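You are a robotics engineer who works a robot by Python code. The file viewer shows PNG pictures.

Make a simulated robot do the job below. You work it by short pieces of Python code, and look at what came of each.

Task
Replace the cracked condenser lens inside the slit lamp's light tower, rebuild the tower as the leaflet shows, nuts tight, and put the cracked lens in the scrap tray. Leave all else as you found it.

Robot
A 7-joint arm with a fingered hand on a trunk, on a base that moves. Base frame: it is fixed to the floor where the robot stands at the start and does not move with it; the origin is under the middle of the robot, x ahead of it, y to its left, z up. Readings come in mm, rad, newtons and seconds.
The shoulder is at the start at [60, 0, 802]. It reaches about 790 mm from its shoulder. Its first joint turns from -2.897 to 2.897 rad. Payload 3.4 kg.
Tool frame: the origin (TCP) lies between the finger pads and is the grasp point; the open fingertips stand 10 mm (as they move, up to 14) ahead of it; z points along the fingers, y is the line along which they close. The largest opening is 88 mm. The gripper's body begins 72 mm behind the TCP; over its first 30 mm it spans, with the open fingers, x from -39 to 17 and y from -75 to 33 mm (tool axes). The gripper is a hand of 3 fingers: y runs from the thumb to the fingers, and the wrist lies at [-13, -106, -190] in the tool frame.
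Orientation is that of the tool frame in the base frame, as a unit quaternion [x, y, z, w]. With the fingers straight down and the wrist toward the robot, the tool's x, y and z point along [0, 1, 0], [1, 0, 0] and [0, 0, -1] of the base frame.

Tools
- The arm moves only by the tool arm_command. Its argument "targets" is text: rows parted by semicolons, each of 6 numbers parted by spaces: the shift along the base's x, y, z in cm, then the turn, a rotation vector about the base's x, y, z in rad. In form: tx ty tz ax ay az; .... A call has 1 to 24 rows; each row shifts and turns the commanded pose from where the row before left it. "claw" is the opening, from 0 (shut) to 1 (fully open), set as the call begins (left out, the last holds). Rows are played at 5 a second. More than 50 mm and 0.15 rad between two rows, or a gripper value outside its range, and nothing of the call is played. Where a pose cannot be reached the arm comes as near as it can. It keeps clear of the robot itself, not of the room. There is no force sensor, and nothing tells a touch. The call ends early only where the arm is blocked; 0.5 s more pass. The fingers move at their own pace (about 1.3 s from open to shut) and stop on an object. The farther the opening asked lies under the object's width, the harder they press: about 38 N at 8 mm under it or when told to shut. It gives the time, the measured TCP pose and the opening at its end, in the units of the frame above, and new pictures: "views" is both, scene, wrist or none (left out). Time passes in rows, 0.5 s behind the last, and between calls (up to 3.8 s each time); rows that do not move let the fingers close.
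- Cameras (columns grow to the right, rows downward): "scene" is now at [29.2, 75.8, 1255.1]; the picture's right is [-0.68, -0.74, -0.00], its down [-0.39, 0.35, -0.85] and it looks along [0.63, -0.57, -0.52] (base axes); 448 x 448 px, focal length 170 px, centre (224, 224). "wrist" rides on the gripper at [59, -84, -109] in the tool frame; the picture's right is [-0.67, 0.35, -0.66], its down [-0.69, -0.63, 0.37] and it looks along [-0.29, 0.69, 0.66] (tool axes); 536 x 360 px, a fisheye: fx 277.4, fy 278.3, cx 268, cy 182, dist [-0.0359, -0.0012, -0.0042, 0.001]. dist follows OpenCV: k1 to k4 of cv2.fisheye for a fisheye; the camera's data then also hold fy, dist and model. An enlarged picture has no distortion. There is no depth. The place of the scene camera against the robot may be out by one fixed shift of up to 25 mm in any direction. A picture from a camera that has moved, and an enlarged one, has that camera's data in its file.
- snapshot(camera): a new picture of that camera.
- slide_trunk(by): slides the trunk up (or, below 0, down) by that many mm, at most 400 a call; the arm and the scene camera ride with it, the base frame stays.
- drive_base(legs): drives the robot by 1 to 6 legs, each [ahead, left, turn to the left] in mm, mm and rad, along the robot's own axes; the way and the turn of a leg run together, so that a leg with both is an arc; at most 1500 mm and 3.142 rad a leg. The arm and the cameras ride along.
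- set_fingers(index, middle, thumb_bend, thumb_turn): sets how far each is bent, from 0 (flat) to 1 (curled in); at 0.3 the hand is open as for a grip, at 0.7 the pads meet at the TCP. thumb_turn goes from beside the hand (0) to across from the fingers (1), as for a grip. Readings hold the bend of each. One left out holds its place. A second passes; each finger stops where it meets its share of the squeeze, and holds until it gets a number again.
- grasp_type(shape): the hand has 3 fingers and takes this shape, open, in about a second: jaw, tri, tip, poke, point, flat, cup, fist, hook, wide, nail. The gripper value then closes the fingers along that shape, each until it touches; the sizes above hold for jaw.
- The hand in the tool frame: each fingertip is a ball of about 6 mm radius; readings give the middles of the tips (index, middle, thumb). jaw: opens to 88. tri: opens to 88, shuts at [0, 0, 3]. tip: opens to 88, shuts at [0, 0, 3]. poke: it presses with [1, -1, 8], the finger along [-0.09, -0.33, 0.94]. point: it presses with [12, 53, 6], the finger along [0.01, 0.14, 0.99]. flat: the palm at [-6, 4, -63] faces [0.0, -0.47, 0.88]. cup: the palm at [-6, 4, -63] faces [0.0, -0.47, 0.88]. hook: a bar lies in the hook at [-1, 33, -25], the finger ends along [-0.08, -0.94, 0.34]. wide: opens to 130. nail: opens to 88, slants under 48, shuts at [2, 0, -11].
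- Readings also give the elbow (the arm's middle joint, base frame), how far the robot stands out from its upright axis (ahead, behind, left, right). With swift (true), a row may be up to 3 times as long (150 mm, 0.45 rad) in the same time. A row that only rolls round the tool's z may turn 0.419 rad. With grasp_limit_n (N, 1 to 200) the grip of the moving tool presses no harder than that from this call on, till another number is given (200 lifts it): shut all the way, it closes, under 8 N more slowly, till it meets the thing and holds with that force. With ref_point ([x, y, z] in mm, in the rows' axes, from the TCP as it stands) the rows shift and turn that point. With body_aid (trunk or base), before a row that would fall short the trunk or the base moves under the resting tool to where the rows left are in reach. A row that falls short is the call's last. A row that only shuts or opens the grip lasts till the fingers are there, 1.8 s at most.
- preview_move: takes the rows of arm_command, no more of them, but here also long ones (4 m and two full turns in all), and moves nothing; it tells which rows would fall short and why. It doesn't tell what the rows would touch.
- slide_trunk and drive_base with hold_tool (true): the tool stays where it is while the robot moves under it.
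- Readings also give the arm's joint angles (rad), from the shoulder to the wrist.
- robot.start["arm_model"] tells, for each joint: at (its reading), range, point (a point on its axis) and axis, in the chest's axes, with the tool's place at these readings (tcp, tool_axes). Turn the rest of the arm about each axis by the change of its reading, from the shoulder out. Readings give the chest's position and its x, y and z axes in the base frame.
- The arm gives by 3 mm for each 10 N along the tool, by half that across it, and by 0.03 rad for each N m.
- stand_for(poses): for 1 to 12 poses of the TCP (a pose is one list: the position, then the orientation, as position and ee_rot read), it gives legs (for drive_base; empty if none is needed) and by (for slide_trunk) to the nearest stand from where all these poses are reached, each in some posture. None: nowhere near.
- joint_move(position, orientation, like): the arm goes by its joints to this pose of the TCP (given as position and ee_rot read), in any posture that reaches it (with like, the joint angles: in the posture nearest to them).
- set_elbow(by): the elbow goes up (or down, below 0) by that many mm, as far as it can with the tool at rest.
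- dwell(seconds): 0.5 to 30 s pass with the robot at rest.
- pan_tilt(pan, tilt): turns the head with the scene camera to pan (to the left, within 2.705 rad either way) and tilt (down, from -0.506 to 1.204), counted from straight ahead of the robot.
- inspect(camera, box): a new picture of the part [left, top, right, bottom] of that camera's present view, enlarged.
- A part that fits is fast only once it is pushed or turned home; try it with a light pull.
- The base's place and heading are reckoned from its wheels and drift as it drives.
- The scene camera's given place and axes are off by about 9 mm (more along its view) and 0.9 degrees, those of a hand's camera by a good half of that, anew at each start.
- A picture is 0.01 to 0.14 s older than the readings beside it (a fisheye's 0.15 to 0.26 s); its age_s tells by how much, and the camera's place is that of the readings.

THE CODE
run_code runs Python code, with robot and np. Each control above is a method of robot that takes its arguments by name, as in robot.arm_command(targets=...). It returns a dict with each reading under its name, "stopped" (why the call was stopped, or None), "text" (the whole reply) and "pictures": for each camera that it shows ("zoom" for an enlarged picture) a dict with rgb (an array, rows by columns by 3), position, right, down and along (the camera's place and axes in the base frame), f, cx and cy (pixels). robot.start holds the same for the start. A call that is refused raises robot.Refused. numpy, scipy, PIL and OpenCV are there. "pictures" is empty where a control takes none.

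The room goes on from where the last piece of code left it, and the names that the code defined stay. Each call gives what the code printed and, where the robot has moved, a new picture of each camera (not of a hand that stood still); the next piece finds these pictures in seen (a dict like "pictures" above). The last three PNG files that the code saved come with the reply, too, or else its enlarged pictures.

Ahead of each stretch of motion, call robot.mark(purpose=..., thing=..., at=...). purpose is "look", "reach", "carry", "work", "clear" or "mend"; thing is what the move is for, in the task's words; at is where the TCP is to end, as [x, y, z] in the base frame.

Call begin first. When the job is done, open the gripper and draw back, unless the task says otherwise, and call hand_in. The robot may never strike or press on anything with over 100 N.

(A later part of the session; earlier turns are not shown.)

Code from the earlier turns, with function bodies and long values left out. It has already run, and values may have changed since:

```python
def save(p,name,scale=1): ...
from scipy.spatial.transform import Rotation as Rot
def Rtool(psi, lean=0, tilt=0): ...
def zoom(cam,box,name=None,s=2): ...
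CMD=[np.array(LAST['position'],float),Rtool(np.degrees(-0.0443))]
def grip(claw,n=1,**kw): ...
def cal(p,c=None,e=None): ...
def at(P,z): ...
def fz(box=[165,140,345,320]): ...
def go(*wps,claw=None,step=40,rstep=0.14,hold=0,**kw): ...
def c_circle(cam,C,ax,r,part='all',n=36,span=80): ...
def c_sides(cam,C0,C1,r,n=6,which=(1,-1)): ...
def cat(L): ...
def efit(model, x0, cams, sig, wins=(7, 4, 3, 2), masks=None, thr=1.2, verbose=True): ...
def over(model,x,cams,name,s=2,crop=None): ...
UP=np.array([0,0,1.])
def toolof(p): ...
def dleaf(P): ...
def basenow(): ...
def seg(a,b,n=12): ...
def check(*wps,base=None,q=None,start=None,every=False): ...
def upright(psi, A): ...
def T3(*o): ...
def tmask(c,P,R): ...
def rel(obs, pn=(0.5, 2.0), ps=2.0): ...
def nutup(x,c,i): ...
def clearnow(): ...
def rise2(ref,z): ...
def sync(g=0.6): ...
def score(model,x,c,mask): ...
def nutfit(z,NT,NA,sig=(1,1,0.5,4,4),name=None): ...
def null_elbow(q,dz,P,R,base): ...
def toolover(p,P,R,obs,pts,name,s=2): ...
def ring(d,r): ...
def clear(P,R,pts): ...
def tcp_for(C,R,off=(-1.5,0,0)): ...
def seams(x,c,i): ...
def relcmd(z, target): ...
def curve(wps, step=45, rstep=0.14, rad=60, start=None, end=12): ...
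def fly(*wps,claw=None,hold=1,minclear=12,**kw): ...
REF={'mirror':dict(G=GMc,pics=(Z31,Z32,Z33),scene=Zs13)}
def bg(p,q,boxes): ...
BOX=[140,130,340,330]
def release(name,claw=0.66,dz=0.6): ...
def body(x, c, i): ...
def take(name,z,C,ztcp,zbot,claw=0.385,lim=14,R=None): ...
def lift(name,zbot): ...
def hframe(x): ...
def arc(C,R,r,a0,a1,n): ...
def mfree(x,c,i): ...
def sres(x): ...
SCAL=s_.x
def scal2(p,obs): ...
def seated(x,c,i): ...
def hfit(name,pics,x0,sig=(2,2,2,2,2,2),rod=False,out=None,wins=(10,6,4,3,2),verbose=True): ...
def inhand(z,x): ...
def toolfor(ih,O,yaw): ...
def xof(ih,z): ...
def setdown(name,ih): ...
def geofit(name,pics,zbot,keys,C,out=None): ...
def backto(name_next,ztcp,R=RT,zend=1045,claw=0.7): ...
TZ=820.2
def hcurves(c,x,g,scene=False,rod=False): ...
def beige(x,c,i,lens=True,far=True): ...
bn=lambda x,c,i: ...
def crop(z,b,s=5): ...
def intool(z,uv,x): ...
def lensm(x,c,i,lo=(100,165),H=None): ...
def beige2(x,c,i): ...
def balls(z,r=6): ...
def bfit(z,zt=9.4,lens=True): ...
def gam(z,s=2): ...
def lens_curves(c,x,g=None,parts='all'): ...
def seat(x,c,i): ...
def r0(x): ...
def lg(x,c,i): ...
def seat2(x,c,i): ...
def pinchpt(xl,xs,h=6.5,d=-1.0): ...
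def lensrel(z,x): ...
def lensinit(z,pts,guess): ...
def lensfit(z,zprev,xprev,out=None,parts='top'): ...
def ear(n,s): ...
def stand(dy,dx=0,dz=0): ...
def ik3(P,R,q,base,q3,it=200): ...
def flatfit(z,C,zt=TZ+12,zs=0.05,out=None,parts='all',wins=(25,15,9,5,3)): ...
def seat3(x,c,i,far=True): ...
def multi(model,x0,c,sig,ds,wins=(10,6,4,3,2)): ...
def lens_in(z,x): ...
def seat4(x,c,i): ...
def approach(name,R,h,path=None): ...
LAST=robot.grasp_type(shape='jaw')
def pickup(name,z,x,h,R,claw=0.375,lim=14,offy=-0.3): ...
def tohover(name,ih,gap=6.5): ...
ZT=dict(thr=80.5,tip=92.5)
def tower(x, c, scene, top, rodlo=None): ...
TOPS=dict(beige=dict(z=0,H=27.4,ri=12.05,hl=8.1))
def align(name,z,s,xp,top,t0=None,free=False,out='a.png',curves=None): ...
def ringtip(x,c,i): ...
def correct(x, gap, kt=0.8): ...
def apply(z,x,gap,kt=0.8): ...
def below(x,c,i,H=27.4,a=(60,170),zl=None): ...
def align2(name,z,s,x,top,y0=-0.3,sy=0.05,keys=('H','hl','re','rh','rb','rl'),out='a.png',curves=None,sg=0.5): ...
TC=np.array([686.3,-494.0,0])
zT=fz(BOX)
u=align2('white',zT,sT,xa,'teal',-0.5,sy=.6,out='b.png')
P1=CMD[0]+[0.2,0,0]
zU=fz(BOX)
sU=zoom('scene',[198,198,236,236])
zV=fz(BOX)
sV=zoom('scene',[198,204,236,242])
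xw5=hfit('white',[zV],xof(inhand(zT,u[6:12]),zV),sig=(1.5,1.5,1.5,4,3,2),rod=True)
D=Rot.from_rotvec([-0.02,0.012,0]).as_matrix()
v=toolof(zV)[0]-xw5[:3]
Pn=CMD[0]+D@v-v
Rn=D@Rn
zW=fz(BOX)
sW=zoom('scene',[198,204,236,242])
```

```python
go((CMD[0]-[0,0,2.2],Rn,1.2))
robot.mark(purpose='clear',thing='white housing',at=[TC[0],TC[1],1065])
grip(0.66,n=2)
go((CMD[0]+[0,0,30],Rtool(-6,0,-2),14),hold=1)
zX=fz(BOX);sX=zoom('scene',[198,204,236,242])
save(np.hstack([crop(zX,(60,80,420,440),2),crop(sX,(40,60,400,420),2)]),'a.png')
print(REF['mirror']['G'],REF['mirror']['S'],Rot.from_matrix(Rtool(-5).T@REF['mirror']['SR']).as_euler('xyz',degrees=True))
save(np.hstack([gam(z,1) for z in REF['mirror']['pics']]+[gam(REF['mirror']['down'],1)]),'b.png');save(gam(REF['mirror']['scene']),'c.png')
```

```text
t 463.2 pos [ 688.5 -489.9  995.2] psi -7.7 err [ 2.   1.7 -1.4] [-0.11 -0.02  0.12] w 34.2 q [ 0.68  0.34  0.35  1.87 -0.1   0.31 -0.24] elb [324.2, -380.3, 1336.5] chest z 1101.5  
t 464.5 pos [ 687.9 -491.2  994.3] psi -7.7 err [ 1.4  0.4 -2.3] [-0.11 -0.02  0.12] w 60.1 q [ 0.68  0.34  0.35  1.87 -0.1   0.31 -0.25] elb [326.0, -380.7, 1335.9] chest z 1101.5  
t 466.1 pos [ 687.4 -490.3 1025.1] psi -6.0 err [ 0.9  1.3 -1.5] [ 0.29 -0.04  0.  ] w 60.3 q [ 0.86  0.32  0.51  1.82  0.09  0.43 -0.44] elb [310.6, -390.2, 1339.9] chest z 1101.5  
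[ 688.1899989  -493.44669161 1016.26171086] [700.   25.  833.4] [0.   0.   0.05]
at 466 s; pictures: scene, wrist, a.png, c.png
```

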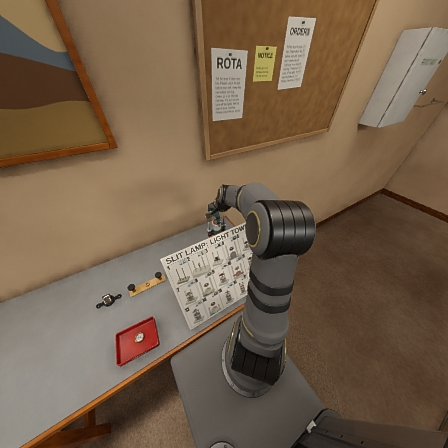

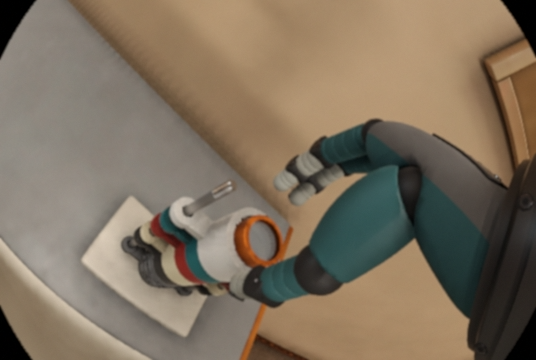

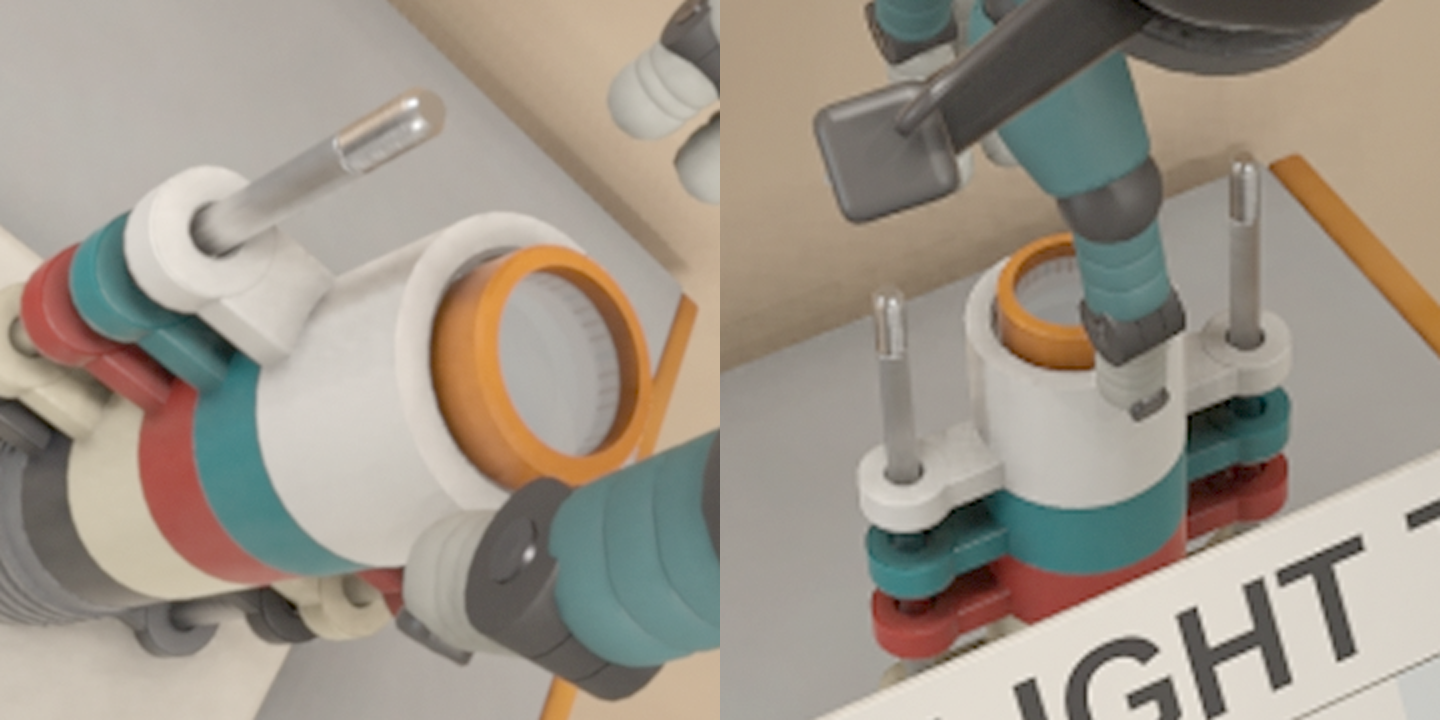

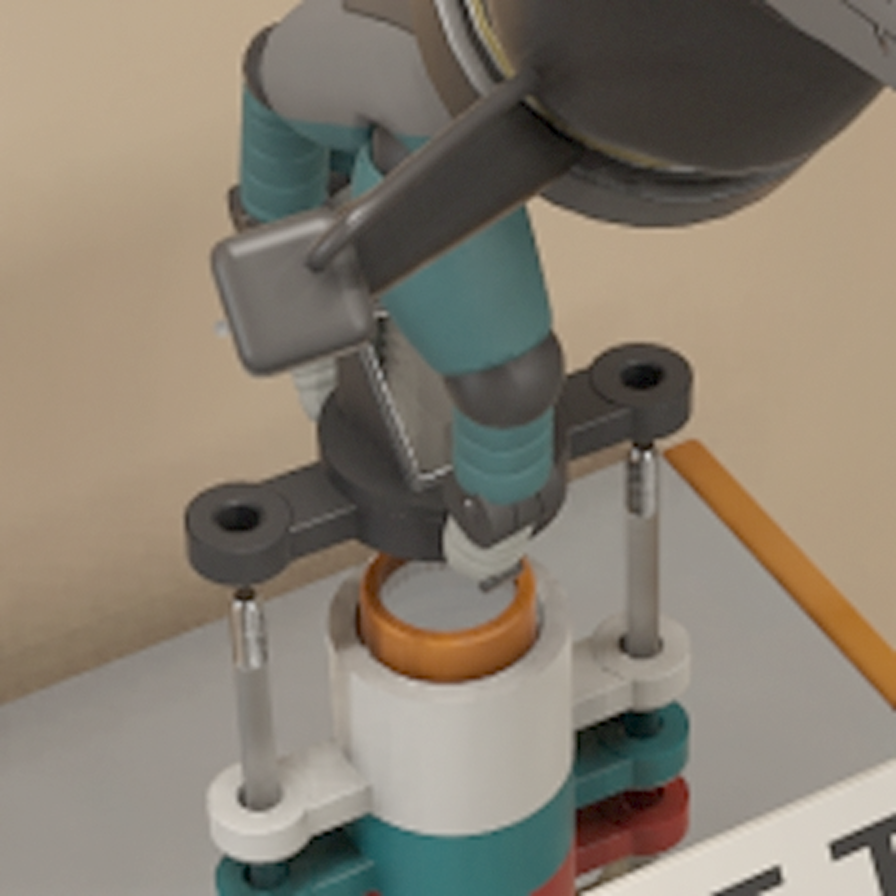

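```python
sync(0.8)
REF['mirror']['x']=np.r_[700.5,22,TZ,0,0,-5.05]
RMi=Rtool(-5)
xm0,G=approach('mirror',RMi,10.5);robot.mark(purpose='reach',thing='mirror head',at=list(G))
fly((at(CMD[0],1062),RMi),([690,-400,1075],RMi),([692,-130,1070],RMi),([696,G[1]-25,1010],RMi),(G+[0,0,90],RMi),(G+[0,0,48],RMi))
zQ=fz([110,130,340,360]);xm1=hfit('mirror',[zQ],xm0,sig=(3,3,1,.05,.05,2),out='a.png',wins=(16,10,6,4,3,2));print(toolof(zQ)[0],CMD[0])
```

```text
path 17 {'upper': 145, 'fore': 107, 'wrist': 78, 'cam': 70, 'palm': 88, 'fing': 67, 'reach': 99}
t 470.4 pos [699.6  26.2 877.5] psi -4.9 err [ 1.1  0.4 -1.2] [-0.24  0.09  0.06] w 60.3 q [-0.52  0.97  0.41  1.31 -1.25  0.79  1.62] elb [431.9, -192.4, 1225.4] chest z 1102.6  
mirror score 22.9 [698.98  22.37 821.64  -0.     0.    -3.25] in tool [-2.89 -1.25 54.95]
[700.61304109  25.36994137 876.57549395] [698.45573875  25.76700373 878.7       ]
at 470 s; pictures: scene, wrist, a.png
```

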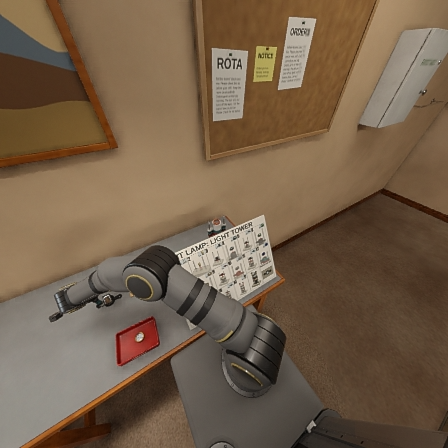

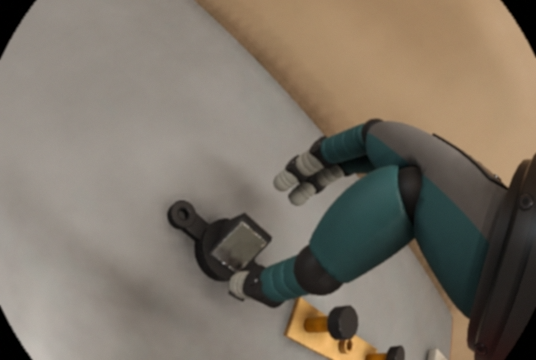

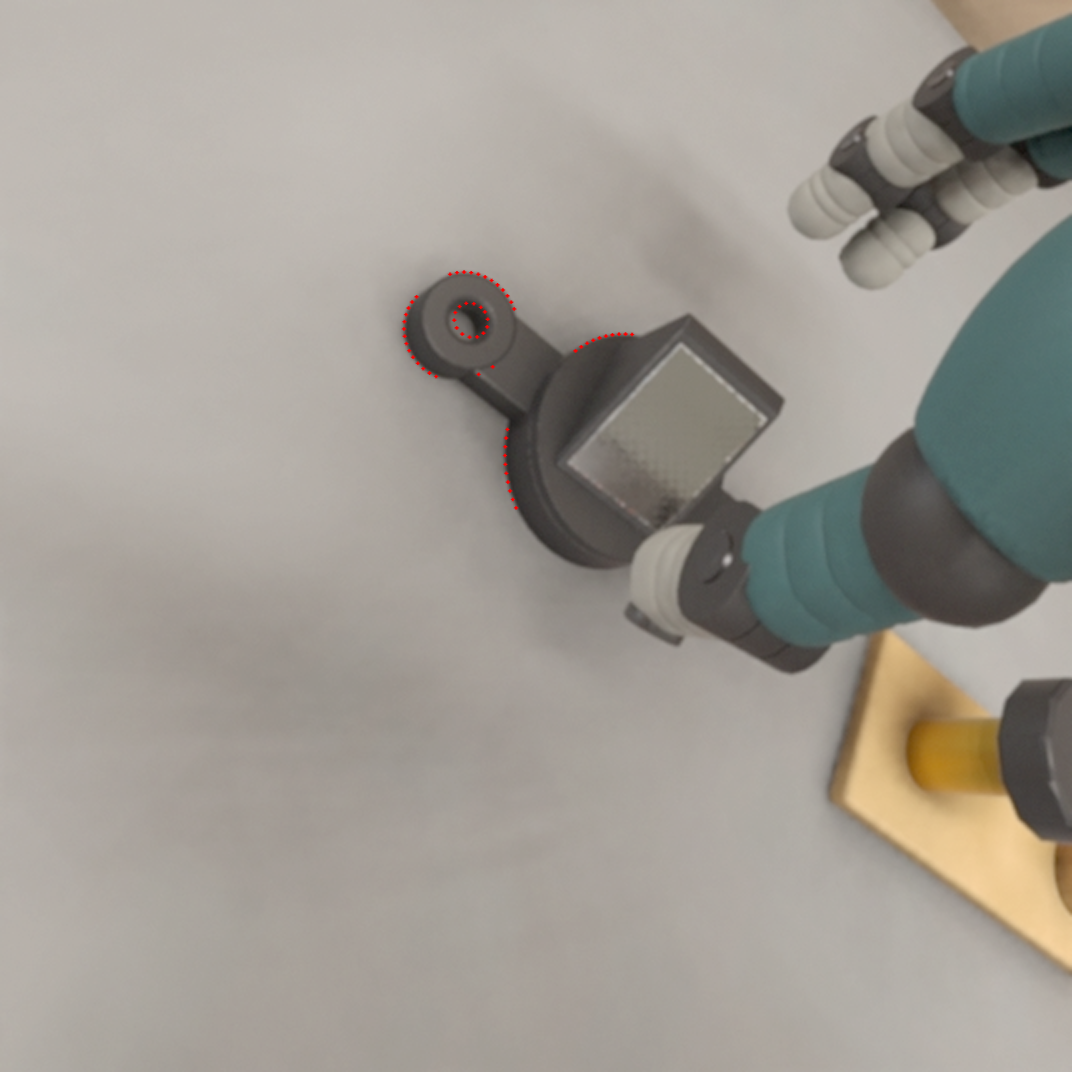

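```python
xm1=hfit('mirror',[zQ],np.r_[xm1[:2]+[1.2,-1],819.4,0,0,-3.5],sig=(3,3,.05,.05,.05,2))
RMi=Rtool(xm1[5]-0.5)
GM=relcmd(zQ,tcp_for(xm1[:3],RMi,off=(-1.8,-0.3,10.0)));print(GM)
go((GM+[0,0,14],RMi),(GM,RMi,5),step=20,hold=1,claw=0.66)
z1=fz(BOX);P,Rt=toolof(z1);x1=hfit('mirror',[z1],np.r_[P+Rt@[-1.8,-.3,10.5],0,0,xm1[5]],sig=(2,2,2,.05,.05,1),out='a.png')
save(np.hstack([crop(z,(150,60,500,400),2) for z in (REF['mirror']['pics'][0],z1)]),'b.png')
```

```text
mirror score 22.8 [700.16  21.88 819.41   0.    -0.    -3.24] in tool [-3.26 -0.03 57.18]
[698.41802156  24.05482788 831.53031053]
t 472.1 pos [698.6  23.7 833.1] psi -3.9 err [ 0.2 -0.4  1.6] [-0.32  0.17 -0.15] w 60.3 q [-0.55  1.06  0.35  1.3  -1.31  0.72  1.69] elb [436.8, -183.2, 1199.9] chest z 1102.6  
mirror score 24.0 [697.29  23.01 820.58  -0.     0.    -3.02] in tool [-0.82 -1.22 12.4 ]
at 472 s; pictures: scene, wrist, a.png, b.png
```

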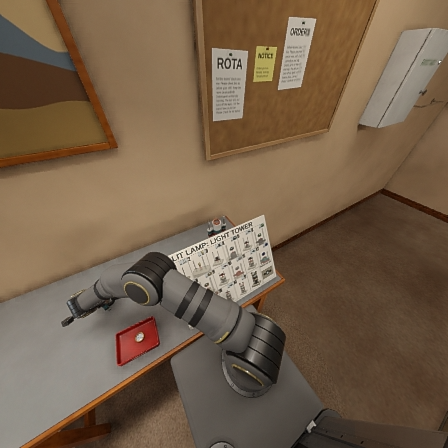

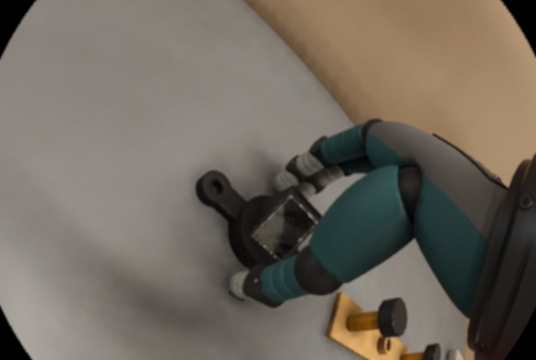

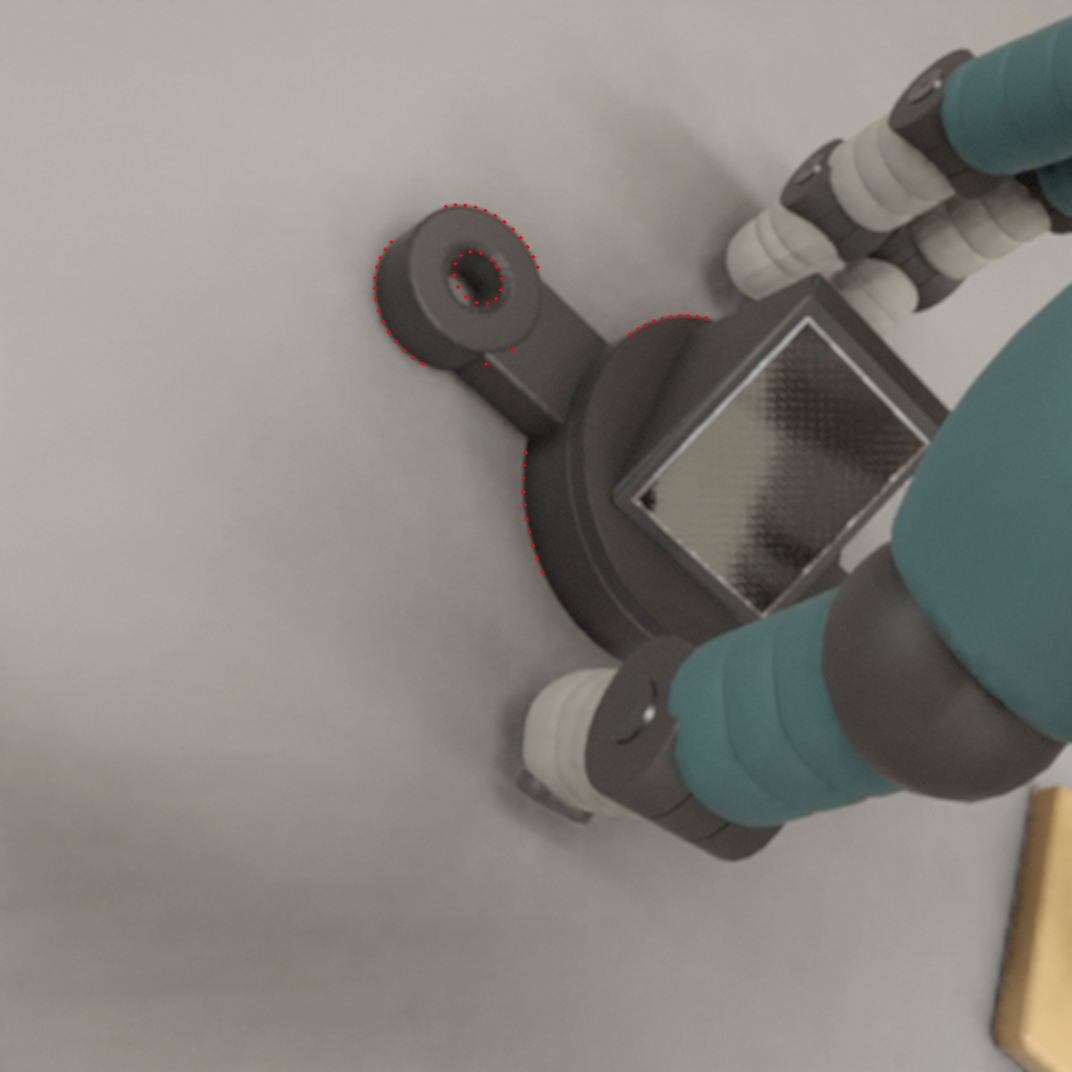

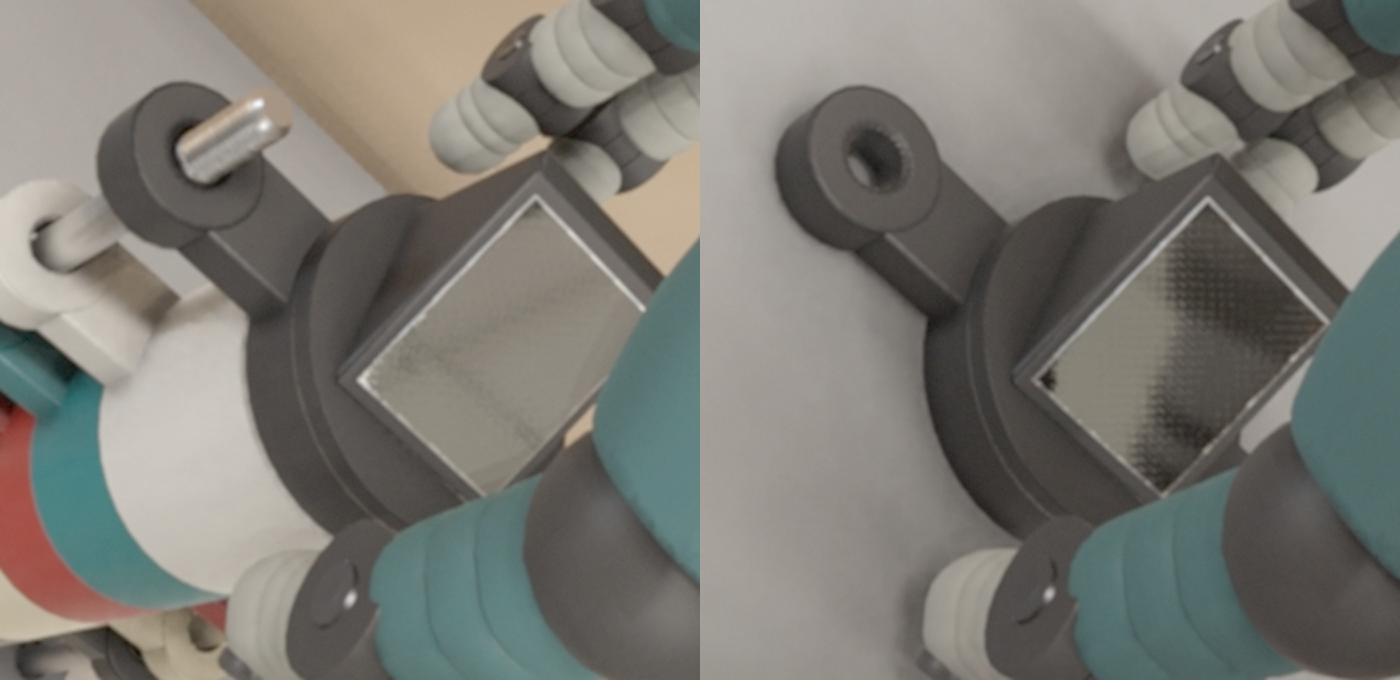

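```python
GM=GM+RMi@[0.9,-0.8,2.4]
go((GM,RMi),hold=1)
z1=fz(BOX);P,Rt=toolof(z1);x1=hfit('mirror',[z1],np.r_[P+Rt@[-1.8,-.3,10.2],0,0,xm1[5]],sig=(2,2,2,.05,.05,1))
grip(0.375,n=4,grasp_limit_n=12);print(LAST['fingertips'])
robot.mark(purpose='carry',thing='mirror head',at=[TC[0],TC[1],1018])
go((GM+[0,0,14],RMi,7),hold=1)
zR=fz(BOX);xm2=hfit('mirror',[zR],xof(inhand(z1,x1),zR),sig=(1.5,1.5,1.5,3,3,2),out='a.png');print(LAST['fingertips']);ihm=inhand(zR,xm2)
save(np.hstack([crop(z,(150,60,500,400),2) for z in (REF['mirror']['pics'][2],zR)]),'b.png')
```

```text
t 472.7 pos [699.4  24.8 828.9] psi -3.9 err [ 1.7 -0.2 -0.2] [-0.32  0.17 -0.15] w 60.3 q [-0.56  1.06  0.35  1.29 -1.32  0.72  1.7 ] elb [436.9, -183.5, 1200.9] chest z 1102.6  
mirror score 23.9 [697.7   24.82 820.3    0.     0.    -3.22] in tool [-0.93 -0.8   8.56]
t 474.3 pos [699.3  24.7 828.9] psi -3.9 err [ 1.6 -0.3 -0.2] [-0.32  0.01 -0.15] w 35.0 q [-0.56  1.06  0.35  1.29 -1.32  0.72  1.7 ] elb [436.9, -183.5, 1200.9] chest z 1102.6  
[[5.0, 23.4, 3.4], [-10.8, 23.3, 3.0], [0.1, -22.8, 1.7]]
t 475.6 pos [699.   25.2 842.8] psi -3.9 err [ 1.3  0.2 -0.3] [-0.23  0.25 -0.15] w 35.5 q [-0.55  1.03  0.36  1.31 -1.3   0.73  1.67] elb [435.0, -185.8, 1209.7] chest z 1102.6  
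mirror score 21.0 [697.2   23.09 834.03   2.77  -0.02  -3.78] in tool [-2.58 -0.59  8.38]
[[5.0, 23.4, 3.4], [-9.8, 24.2, 3.1], [-0.1, -23.0, 1.9]]
at 476 s; pictures: scene, wrist, a.png, b.png
```

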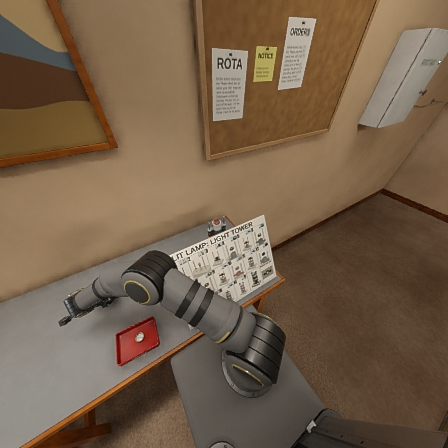

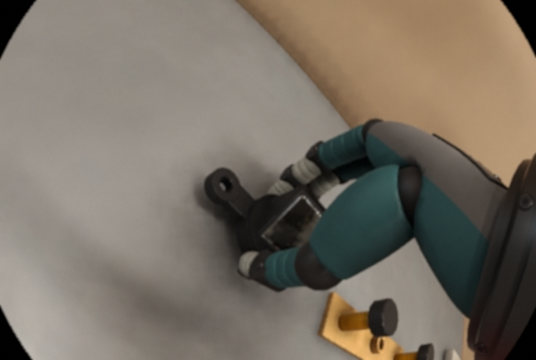

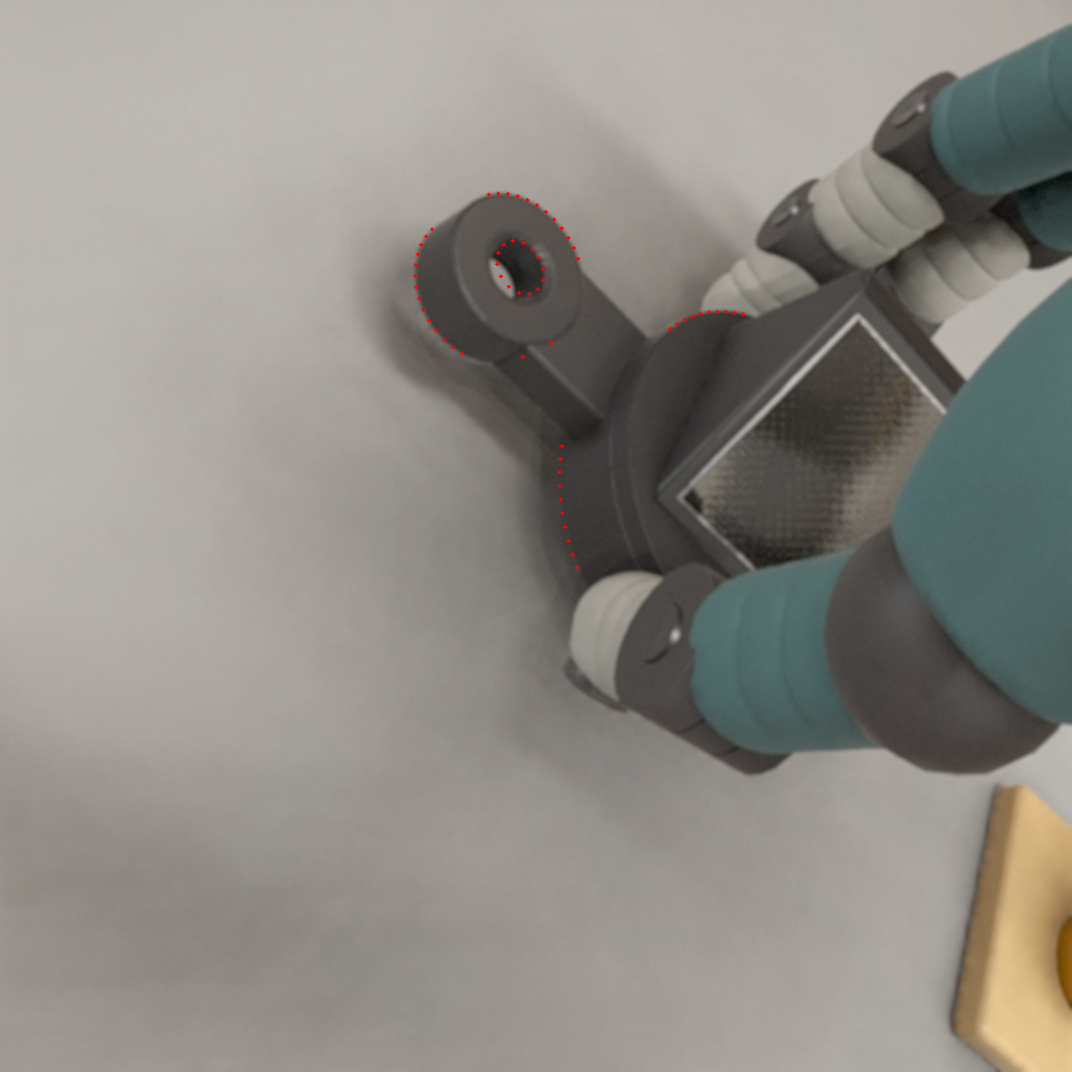

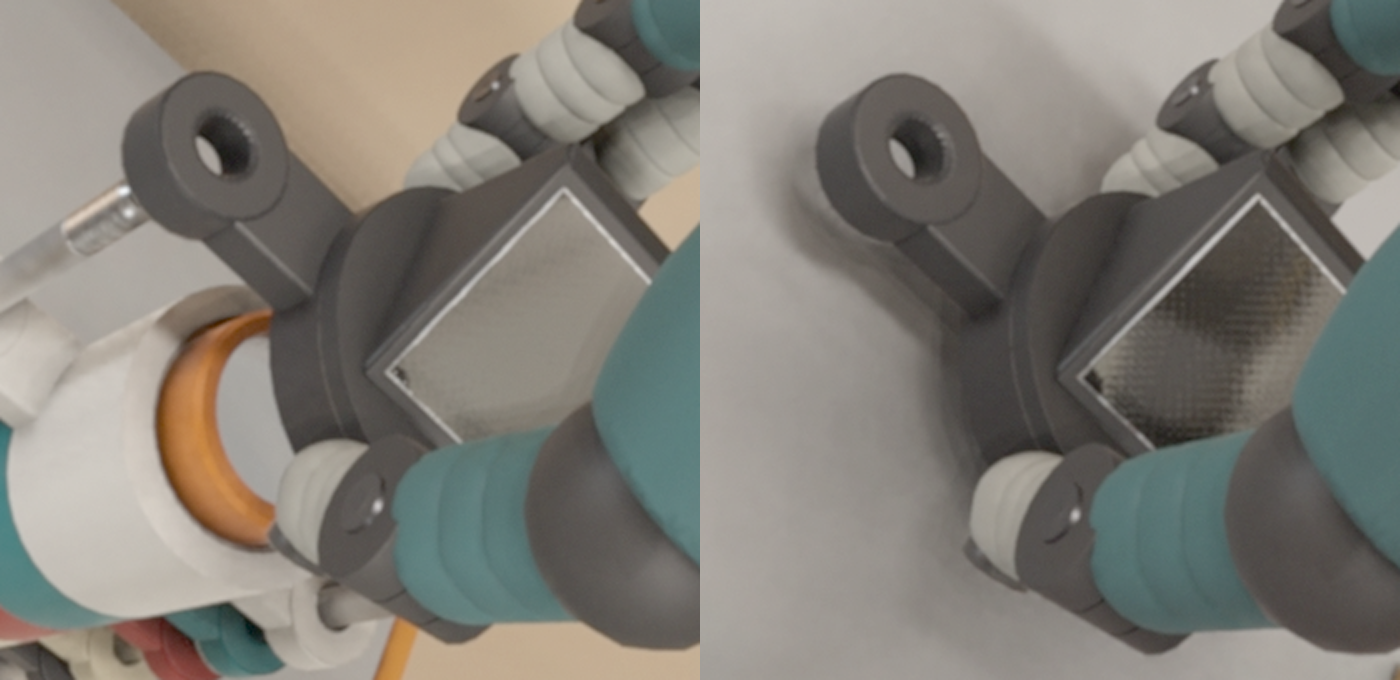

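```python
TOPS['white']=dict(z=73.0,H=33.5,ri=12.0,hl=7.8,rmax=0,e2=True,a1=185)
ihm=(np.array([-2.4,0.0,8.8]),ihm[1])
TC=np.array([686.2,-494.3,0])
robot.mark(purpose='carry',thing='mirror head',at=[TC[0],TC[1],1018])
zS,sS,xm3=tohover('mirror',ihm,gap=7)
xa=align('mirror',zS,sS,xm3,'white',out='b.png')
u=align2('mirror',zS,sS,xa,'white',0.2,sy=.6,keys=('H','re','rh','rb','he'),out='b.png');print(LAST['fingertips'],toolof(zS)[0]-CMD[0])
```

```text
path 19 {'upper': 146, 'fore': 106, 'wrist': 75, 'cam': 64, 'palm': 84, 'fing': 65, 'reach': 99}
t 480.7 pos [ 685.2 -492.2 1042.7] psi -4.3 err [-1.2 -0.6 -1.5] [0.06 0.01 0.26] w 34.4 q [ 0.85  0.29  0.48  1.78  0.15  0.5  -0.51] elb [306.8, -380.8, 1345.0] chest z 1102.3  
mirror score 23.8 [ 684.35 -495.83 1035.82   -2.99    1.9    -3.24] in tool [-3.32 -1.18  7.68]
score 17.6 [ 687.77 -493.67  933.22   -4.5    -1.55    0.5 ]
fit [ 687.94 -493.86  934.4    -4.33   -2.26    1.02  685.69 -495.97 1034.15   -0.68    0.45   -2.21    0.58   -0.17] sd [0.17 0.08 0.21 0.08 0.12 0.07 0.25 0.13 0.3  0.31 0.68 0.18 0.06 0.07] rms 0.76 n 318
left hole - rod [-3.67 -2.03] gap 6.4 | right [-0.83 -2.19] gap 6.9 | yaw 2.12 tilt [-0.7  0.5]
in tool [-3.41  1.34 10.36] left [-2.79 -2.13] gap 5.7 | right [-0.3  -2.27] gap 6.5 | yaw 1.87 tilt [-1.3 -3.4] {'H': 11.91, 're': 8.97, 'rh': 3.43, 'rb': 20.67, 'he': 7.87} [19.83 21.93]
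[[5.0, 22.2, 2.9], [-9.2, 23.6, 2.7], [-0.8, -24.9, 2.2]] [-0.58651766 -0.72397907 -0.84137539]
at 481 s; pictures: scene, wrist, b.png
```

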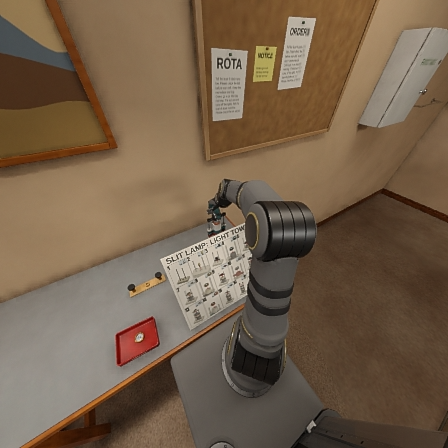

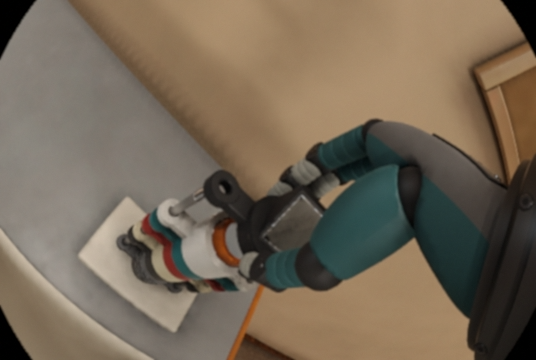

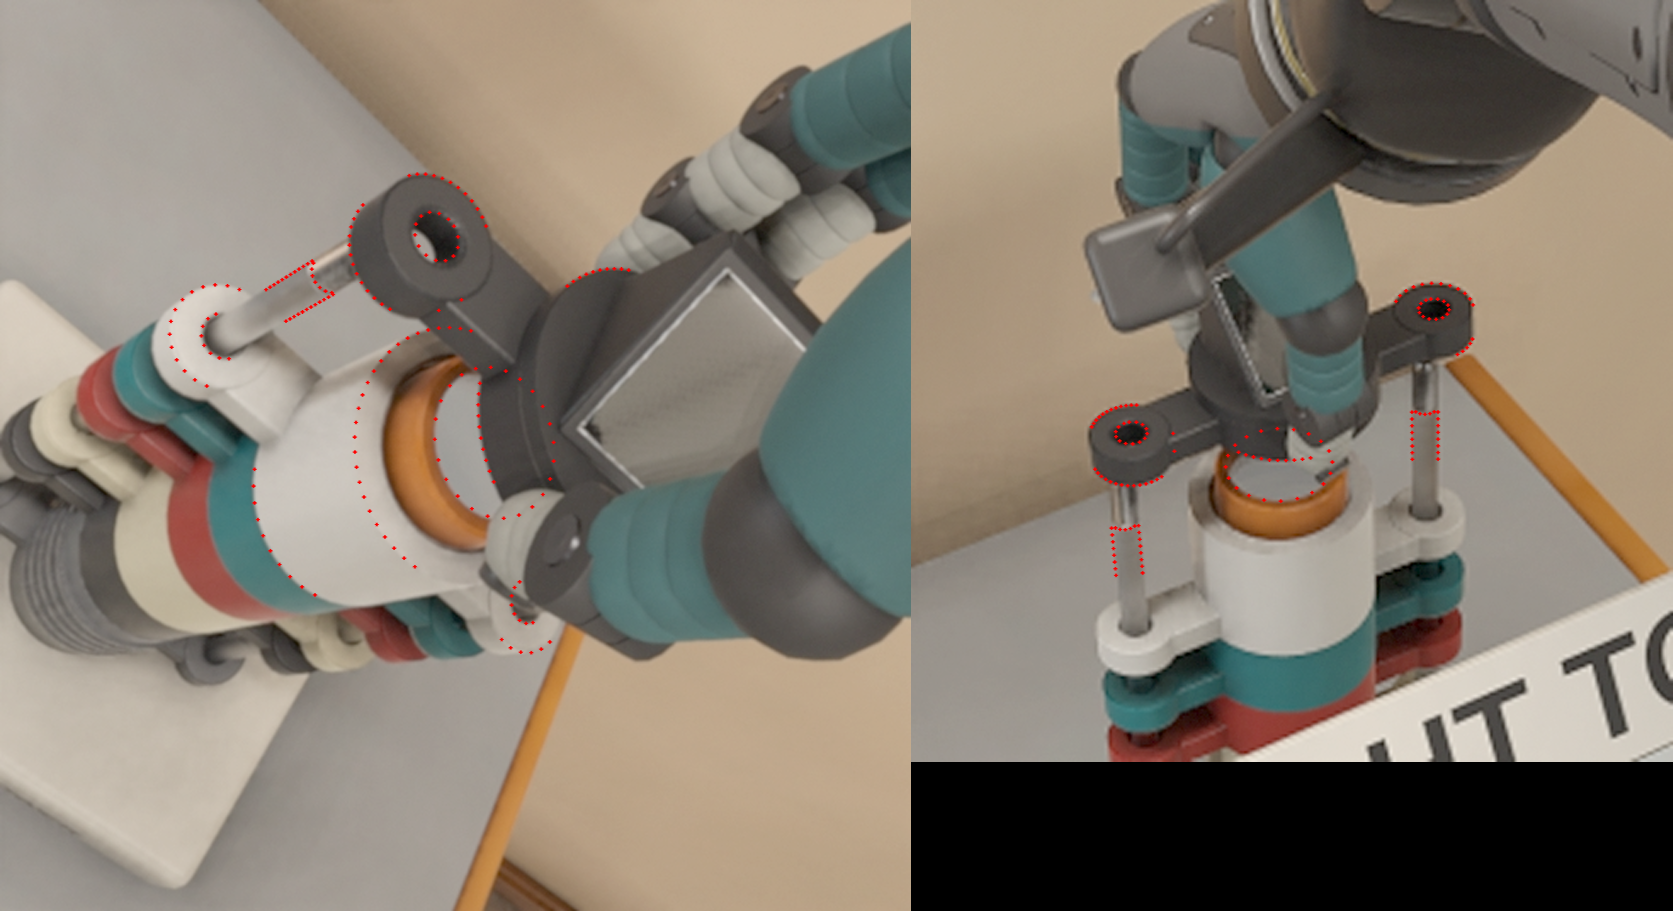

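```python
def wcal(x,c,i):
    top=dict(TOPS['white']);top.update(z=x[4],H=x[5],hl=x[6],e2=False,a1=170);O=np.r_[x[:3]];R=Rot.from_euler('z',x[3],degrees=True).as_matrix()
    A=cat([tower(np.r_[x[:4],0,0],c,i==1,top),c_circle(c,O+38.3*R[:,1]+(ZT['tip']-.2)*UP,UP,2.5,'far',14,55)]+([arc(O,R,20.94,120,190,10),arc(O+x[7]*UP,R,20.94,120,190,10),arc(O-27.4*UP,R,20.94,120,190,10)] if i==0 else [arc(O+(x[4]-x[5])*UP,R,20.94,120,200,10),arc(O+x[4]*UP,R,20.94,100,170,10)]))
    return (A[0]+x[8]*csX['right']+x[9]*csX['down'],A[1]) if i==1 else A
csX=cal(sX,SCAL)
best=None
for z0 in (69.5,71,72.5):
  for zb in (934,936):
    x=efit(wcal,[686.3,-494,zb,-4.5,z0,33.5,7.8,18,0,0],[cal(zX),csX],[2,2,2,1,2,1,.5,1,3,3],wins=(9,6,4,3,2),verbose=False);s=score(wcal,x,cal(zX),None)+score(lambda x,c,i:wcal(x,c,1),x,csX,None)
    print(round(s,1),x.round(2))
    if best is None or s>best[0]: best=(s,x)
over(wcal,best[1],[cal(zX),csX],'a.png',1.7)
```

```text
41.1 [ 685.65 -493.08  936.74   -3.91   69.84   33.04    7.86   18.25    0.29   -0.73]
41.1 [ 685.63 -493.07  936.76   -3.9    69.86   33.02    7.85   18.27    0.29   -0.71]
41.1 [ 685.66 -493.08  936.71   -3.91   69.87   33.05    7.85   18.26    0.29   -0.72]
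41.1 [ 685.63 -493.07  936.77   -3.9    69.86   33.02    7.85   18.27    0.29   -0.71]
41.1 [ 685.66 -493.08  936.71   -3.91   69.88   33.05    7.86   18.26    0.28   -0.71]
41.0 [ 685.63 -493.07  936.77   -3.91   69.85   33.04    7.84   18.26    0.29   -0.73]
at 481 s; pictures: a.png
```

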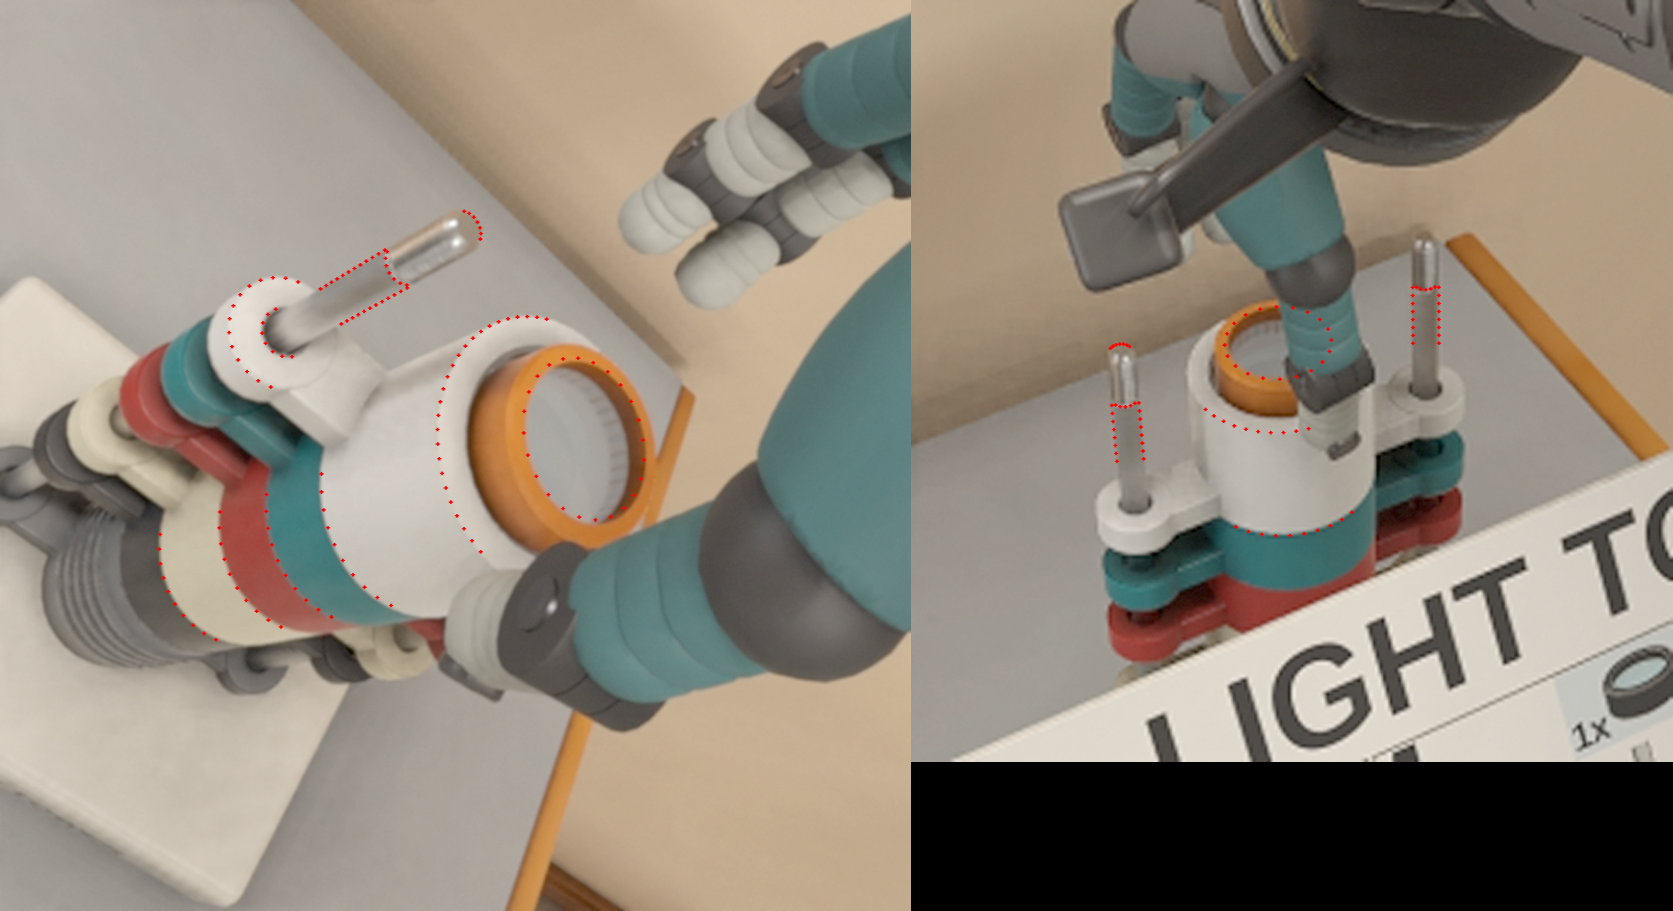

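```python
TOPS['white']=dict(z=69.85,H=33.04,hl=7.86,rmax=0,e2=False,a1=170,seams=True)
_tower=tower
def tower(x,c,scene,top,rodlo=None):
    if not top.get('seams'): return _tower(x,c,scene,top)
    O=np.r_[x[:3]];R=Rot.from_euler('z',x[3],degrees=True).as_matrix();EL=O+38.3*R[:,1];ER=O-38.3*R[:,1];B=O+[x[4]*.4,x[5]*.4,top['z']];T=B+top['hl']*UP;zb=top['H']
    if scene:
        L=[c_sides(c,EL+52*UP,EL+77*UP,3,8),c_sides(c,ER+54*UP,ER+77*UP,3,8),c_circle(c,EL+ZT['thr']*UP,UP,3,'near',10,45),c_circle(c,ER+ZT['thr']*UP,UP,3,'near',10,45),arc(B-zb*UP,R,20.94,120,200,10),arc(B,R,20.94,110,190,10),c_circle(c,T,UP,12.05,'near',16,50)]
    else:
        Eb=B+38.3*R[:,1]+(8.8-zb)*UP
        L=[c_sides(c,EL+56*UP,EL+77*UP,3,10),c_circle(c,EL+ZT['thr']*UP,UP,3,'near',14,60),arc(B-.3*UP,R,20.94,85,175,18),arc(B-(zb-.3)*UP,R,20.94,120,190,10),arc(Eb-.3*UP,R,9.1,20,200,14),arc(Eb,R,3.96,60,230,8),arc(T,R,12.05,85,185,12),arc(O,R,20.94,120,190,10),arc(O+18.26*UP,R,20.94,120,190,10),arc(O-27.4*UP,R,20.94,120,190,10)]
    return cat(L)
K=('H','re','rh','rb','he')
xa=align('mirror',zS,sS,xm3,'white',out='b.png')
u=align2('mirror',zS,sS,xa,'white',0.2,sy=.4,keys=K,out='b.png')
print('control: as it came off')
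z0=REF['mirror']['pics'][2];s0=REF['mirror']['scene'];P,R=toolof(z0)
x0=hfit('mirror',[z0],np.r_[P+R@[-2,0,8.5],0,0,-4.5],sig=(2,2,2,3,3,2))
xc=align('mirror',z0,s0,x0,'white',t0=np.r_[687.5,-495.5,936,-4.5,0,0],out='c.png');uc=align2('mirror',z0,s0,xc,'white',0.8,sy=.4,keys=K,out='c.png');print(z0['tips'])
```

```text
score 21.2 [ 686.3  -493.13  936.77   -4.28   -0.89    0.23]
fit [ 686.   -493.01  937.6    -4.07   -1.12    0.44  685.59 -496.02 1034.16   -0.85    0.59   -2.37    0.38   -0.21] sd [0.09 0.06 0.2  0.1  0.16 0.16 0.25 0.12 0.29 0.31 0.68 0.17 0.06 0.07] rms 0.66 n 330
left hole - rod [-1.54 -2.95] gap 3.1 | right [ 0.72 -3.08] gap 3.8 | yaw 1.69 tilt [-0.8  0.6]
in tool [-3.39  0.88  9.78] left [-0.71 -3.03] gap 2.8 | right [ 1.19 -3.14] gap 3.9 | yaw 1.43 tilt [-1.5 -3.2] {'H': 11.82, 're': 8.95, 'rh': 3.42, 'rb': 20.79, 'he': 7.73} [22.29 22.32]
control: as it came off
mirror score 24.3 [ 687.15 -495.65 1037.9     1.71    0.99   -4.55] in tool [-2.91 -0.03  7.07]
score 21.0 [ 685.23 -494.5   938.8    -4.43    0.91    0.48]
fit [ 685.29 -494.49  938.67   -4.09    1.25    0.52  687.73 -495.57 1037.28    4.     -0.27   -3.35    0.29    0.07] sd [0.09 0.06 0.19 0.09 0.16 0.16 0.24 0.12 0.27 0.27 0.59 0.15 0.06 0.06] rms 0.65 n 329
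left hole - rod [ 1.94 -1.07] gap 7.0 | right [ 2.94 -1.07] gap 4.0 | yaw 0.74 tilt [ 4.  -0.3]
in tool [-2.68  0.85  7.58] left [ 2.27 -0.98] gap 7.3 | right [ 3.08 -0.98] gap 4.4 | yaw 0.57 tilt [ 3.5 -3.5] {'H': 11.47, 're': 8.85, 'rh': 3.42, 'rb': 21.01, 'he': 7.81} [22.2  21.91]
[[4.7, 23.1, 3.1], [-9.4, 25.1, 3.1], [-0.3, -22.2, 1.9]]
at 481 s; pictures: b.png, c.png
```

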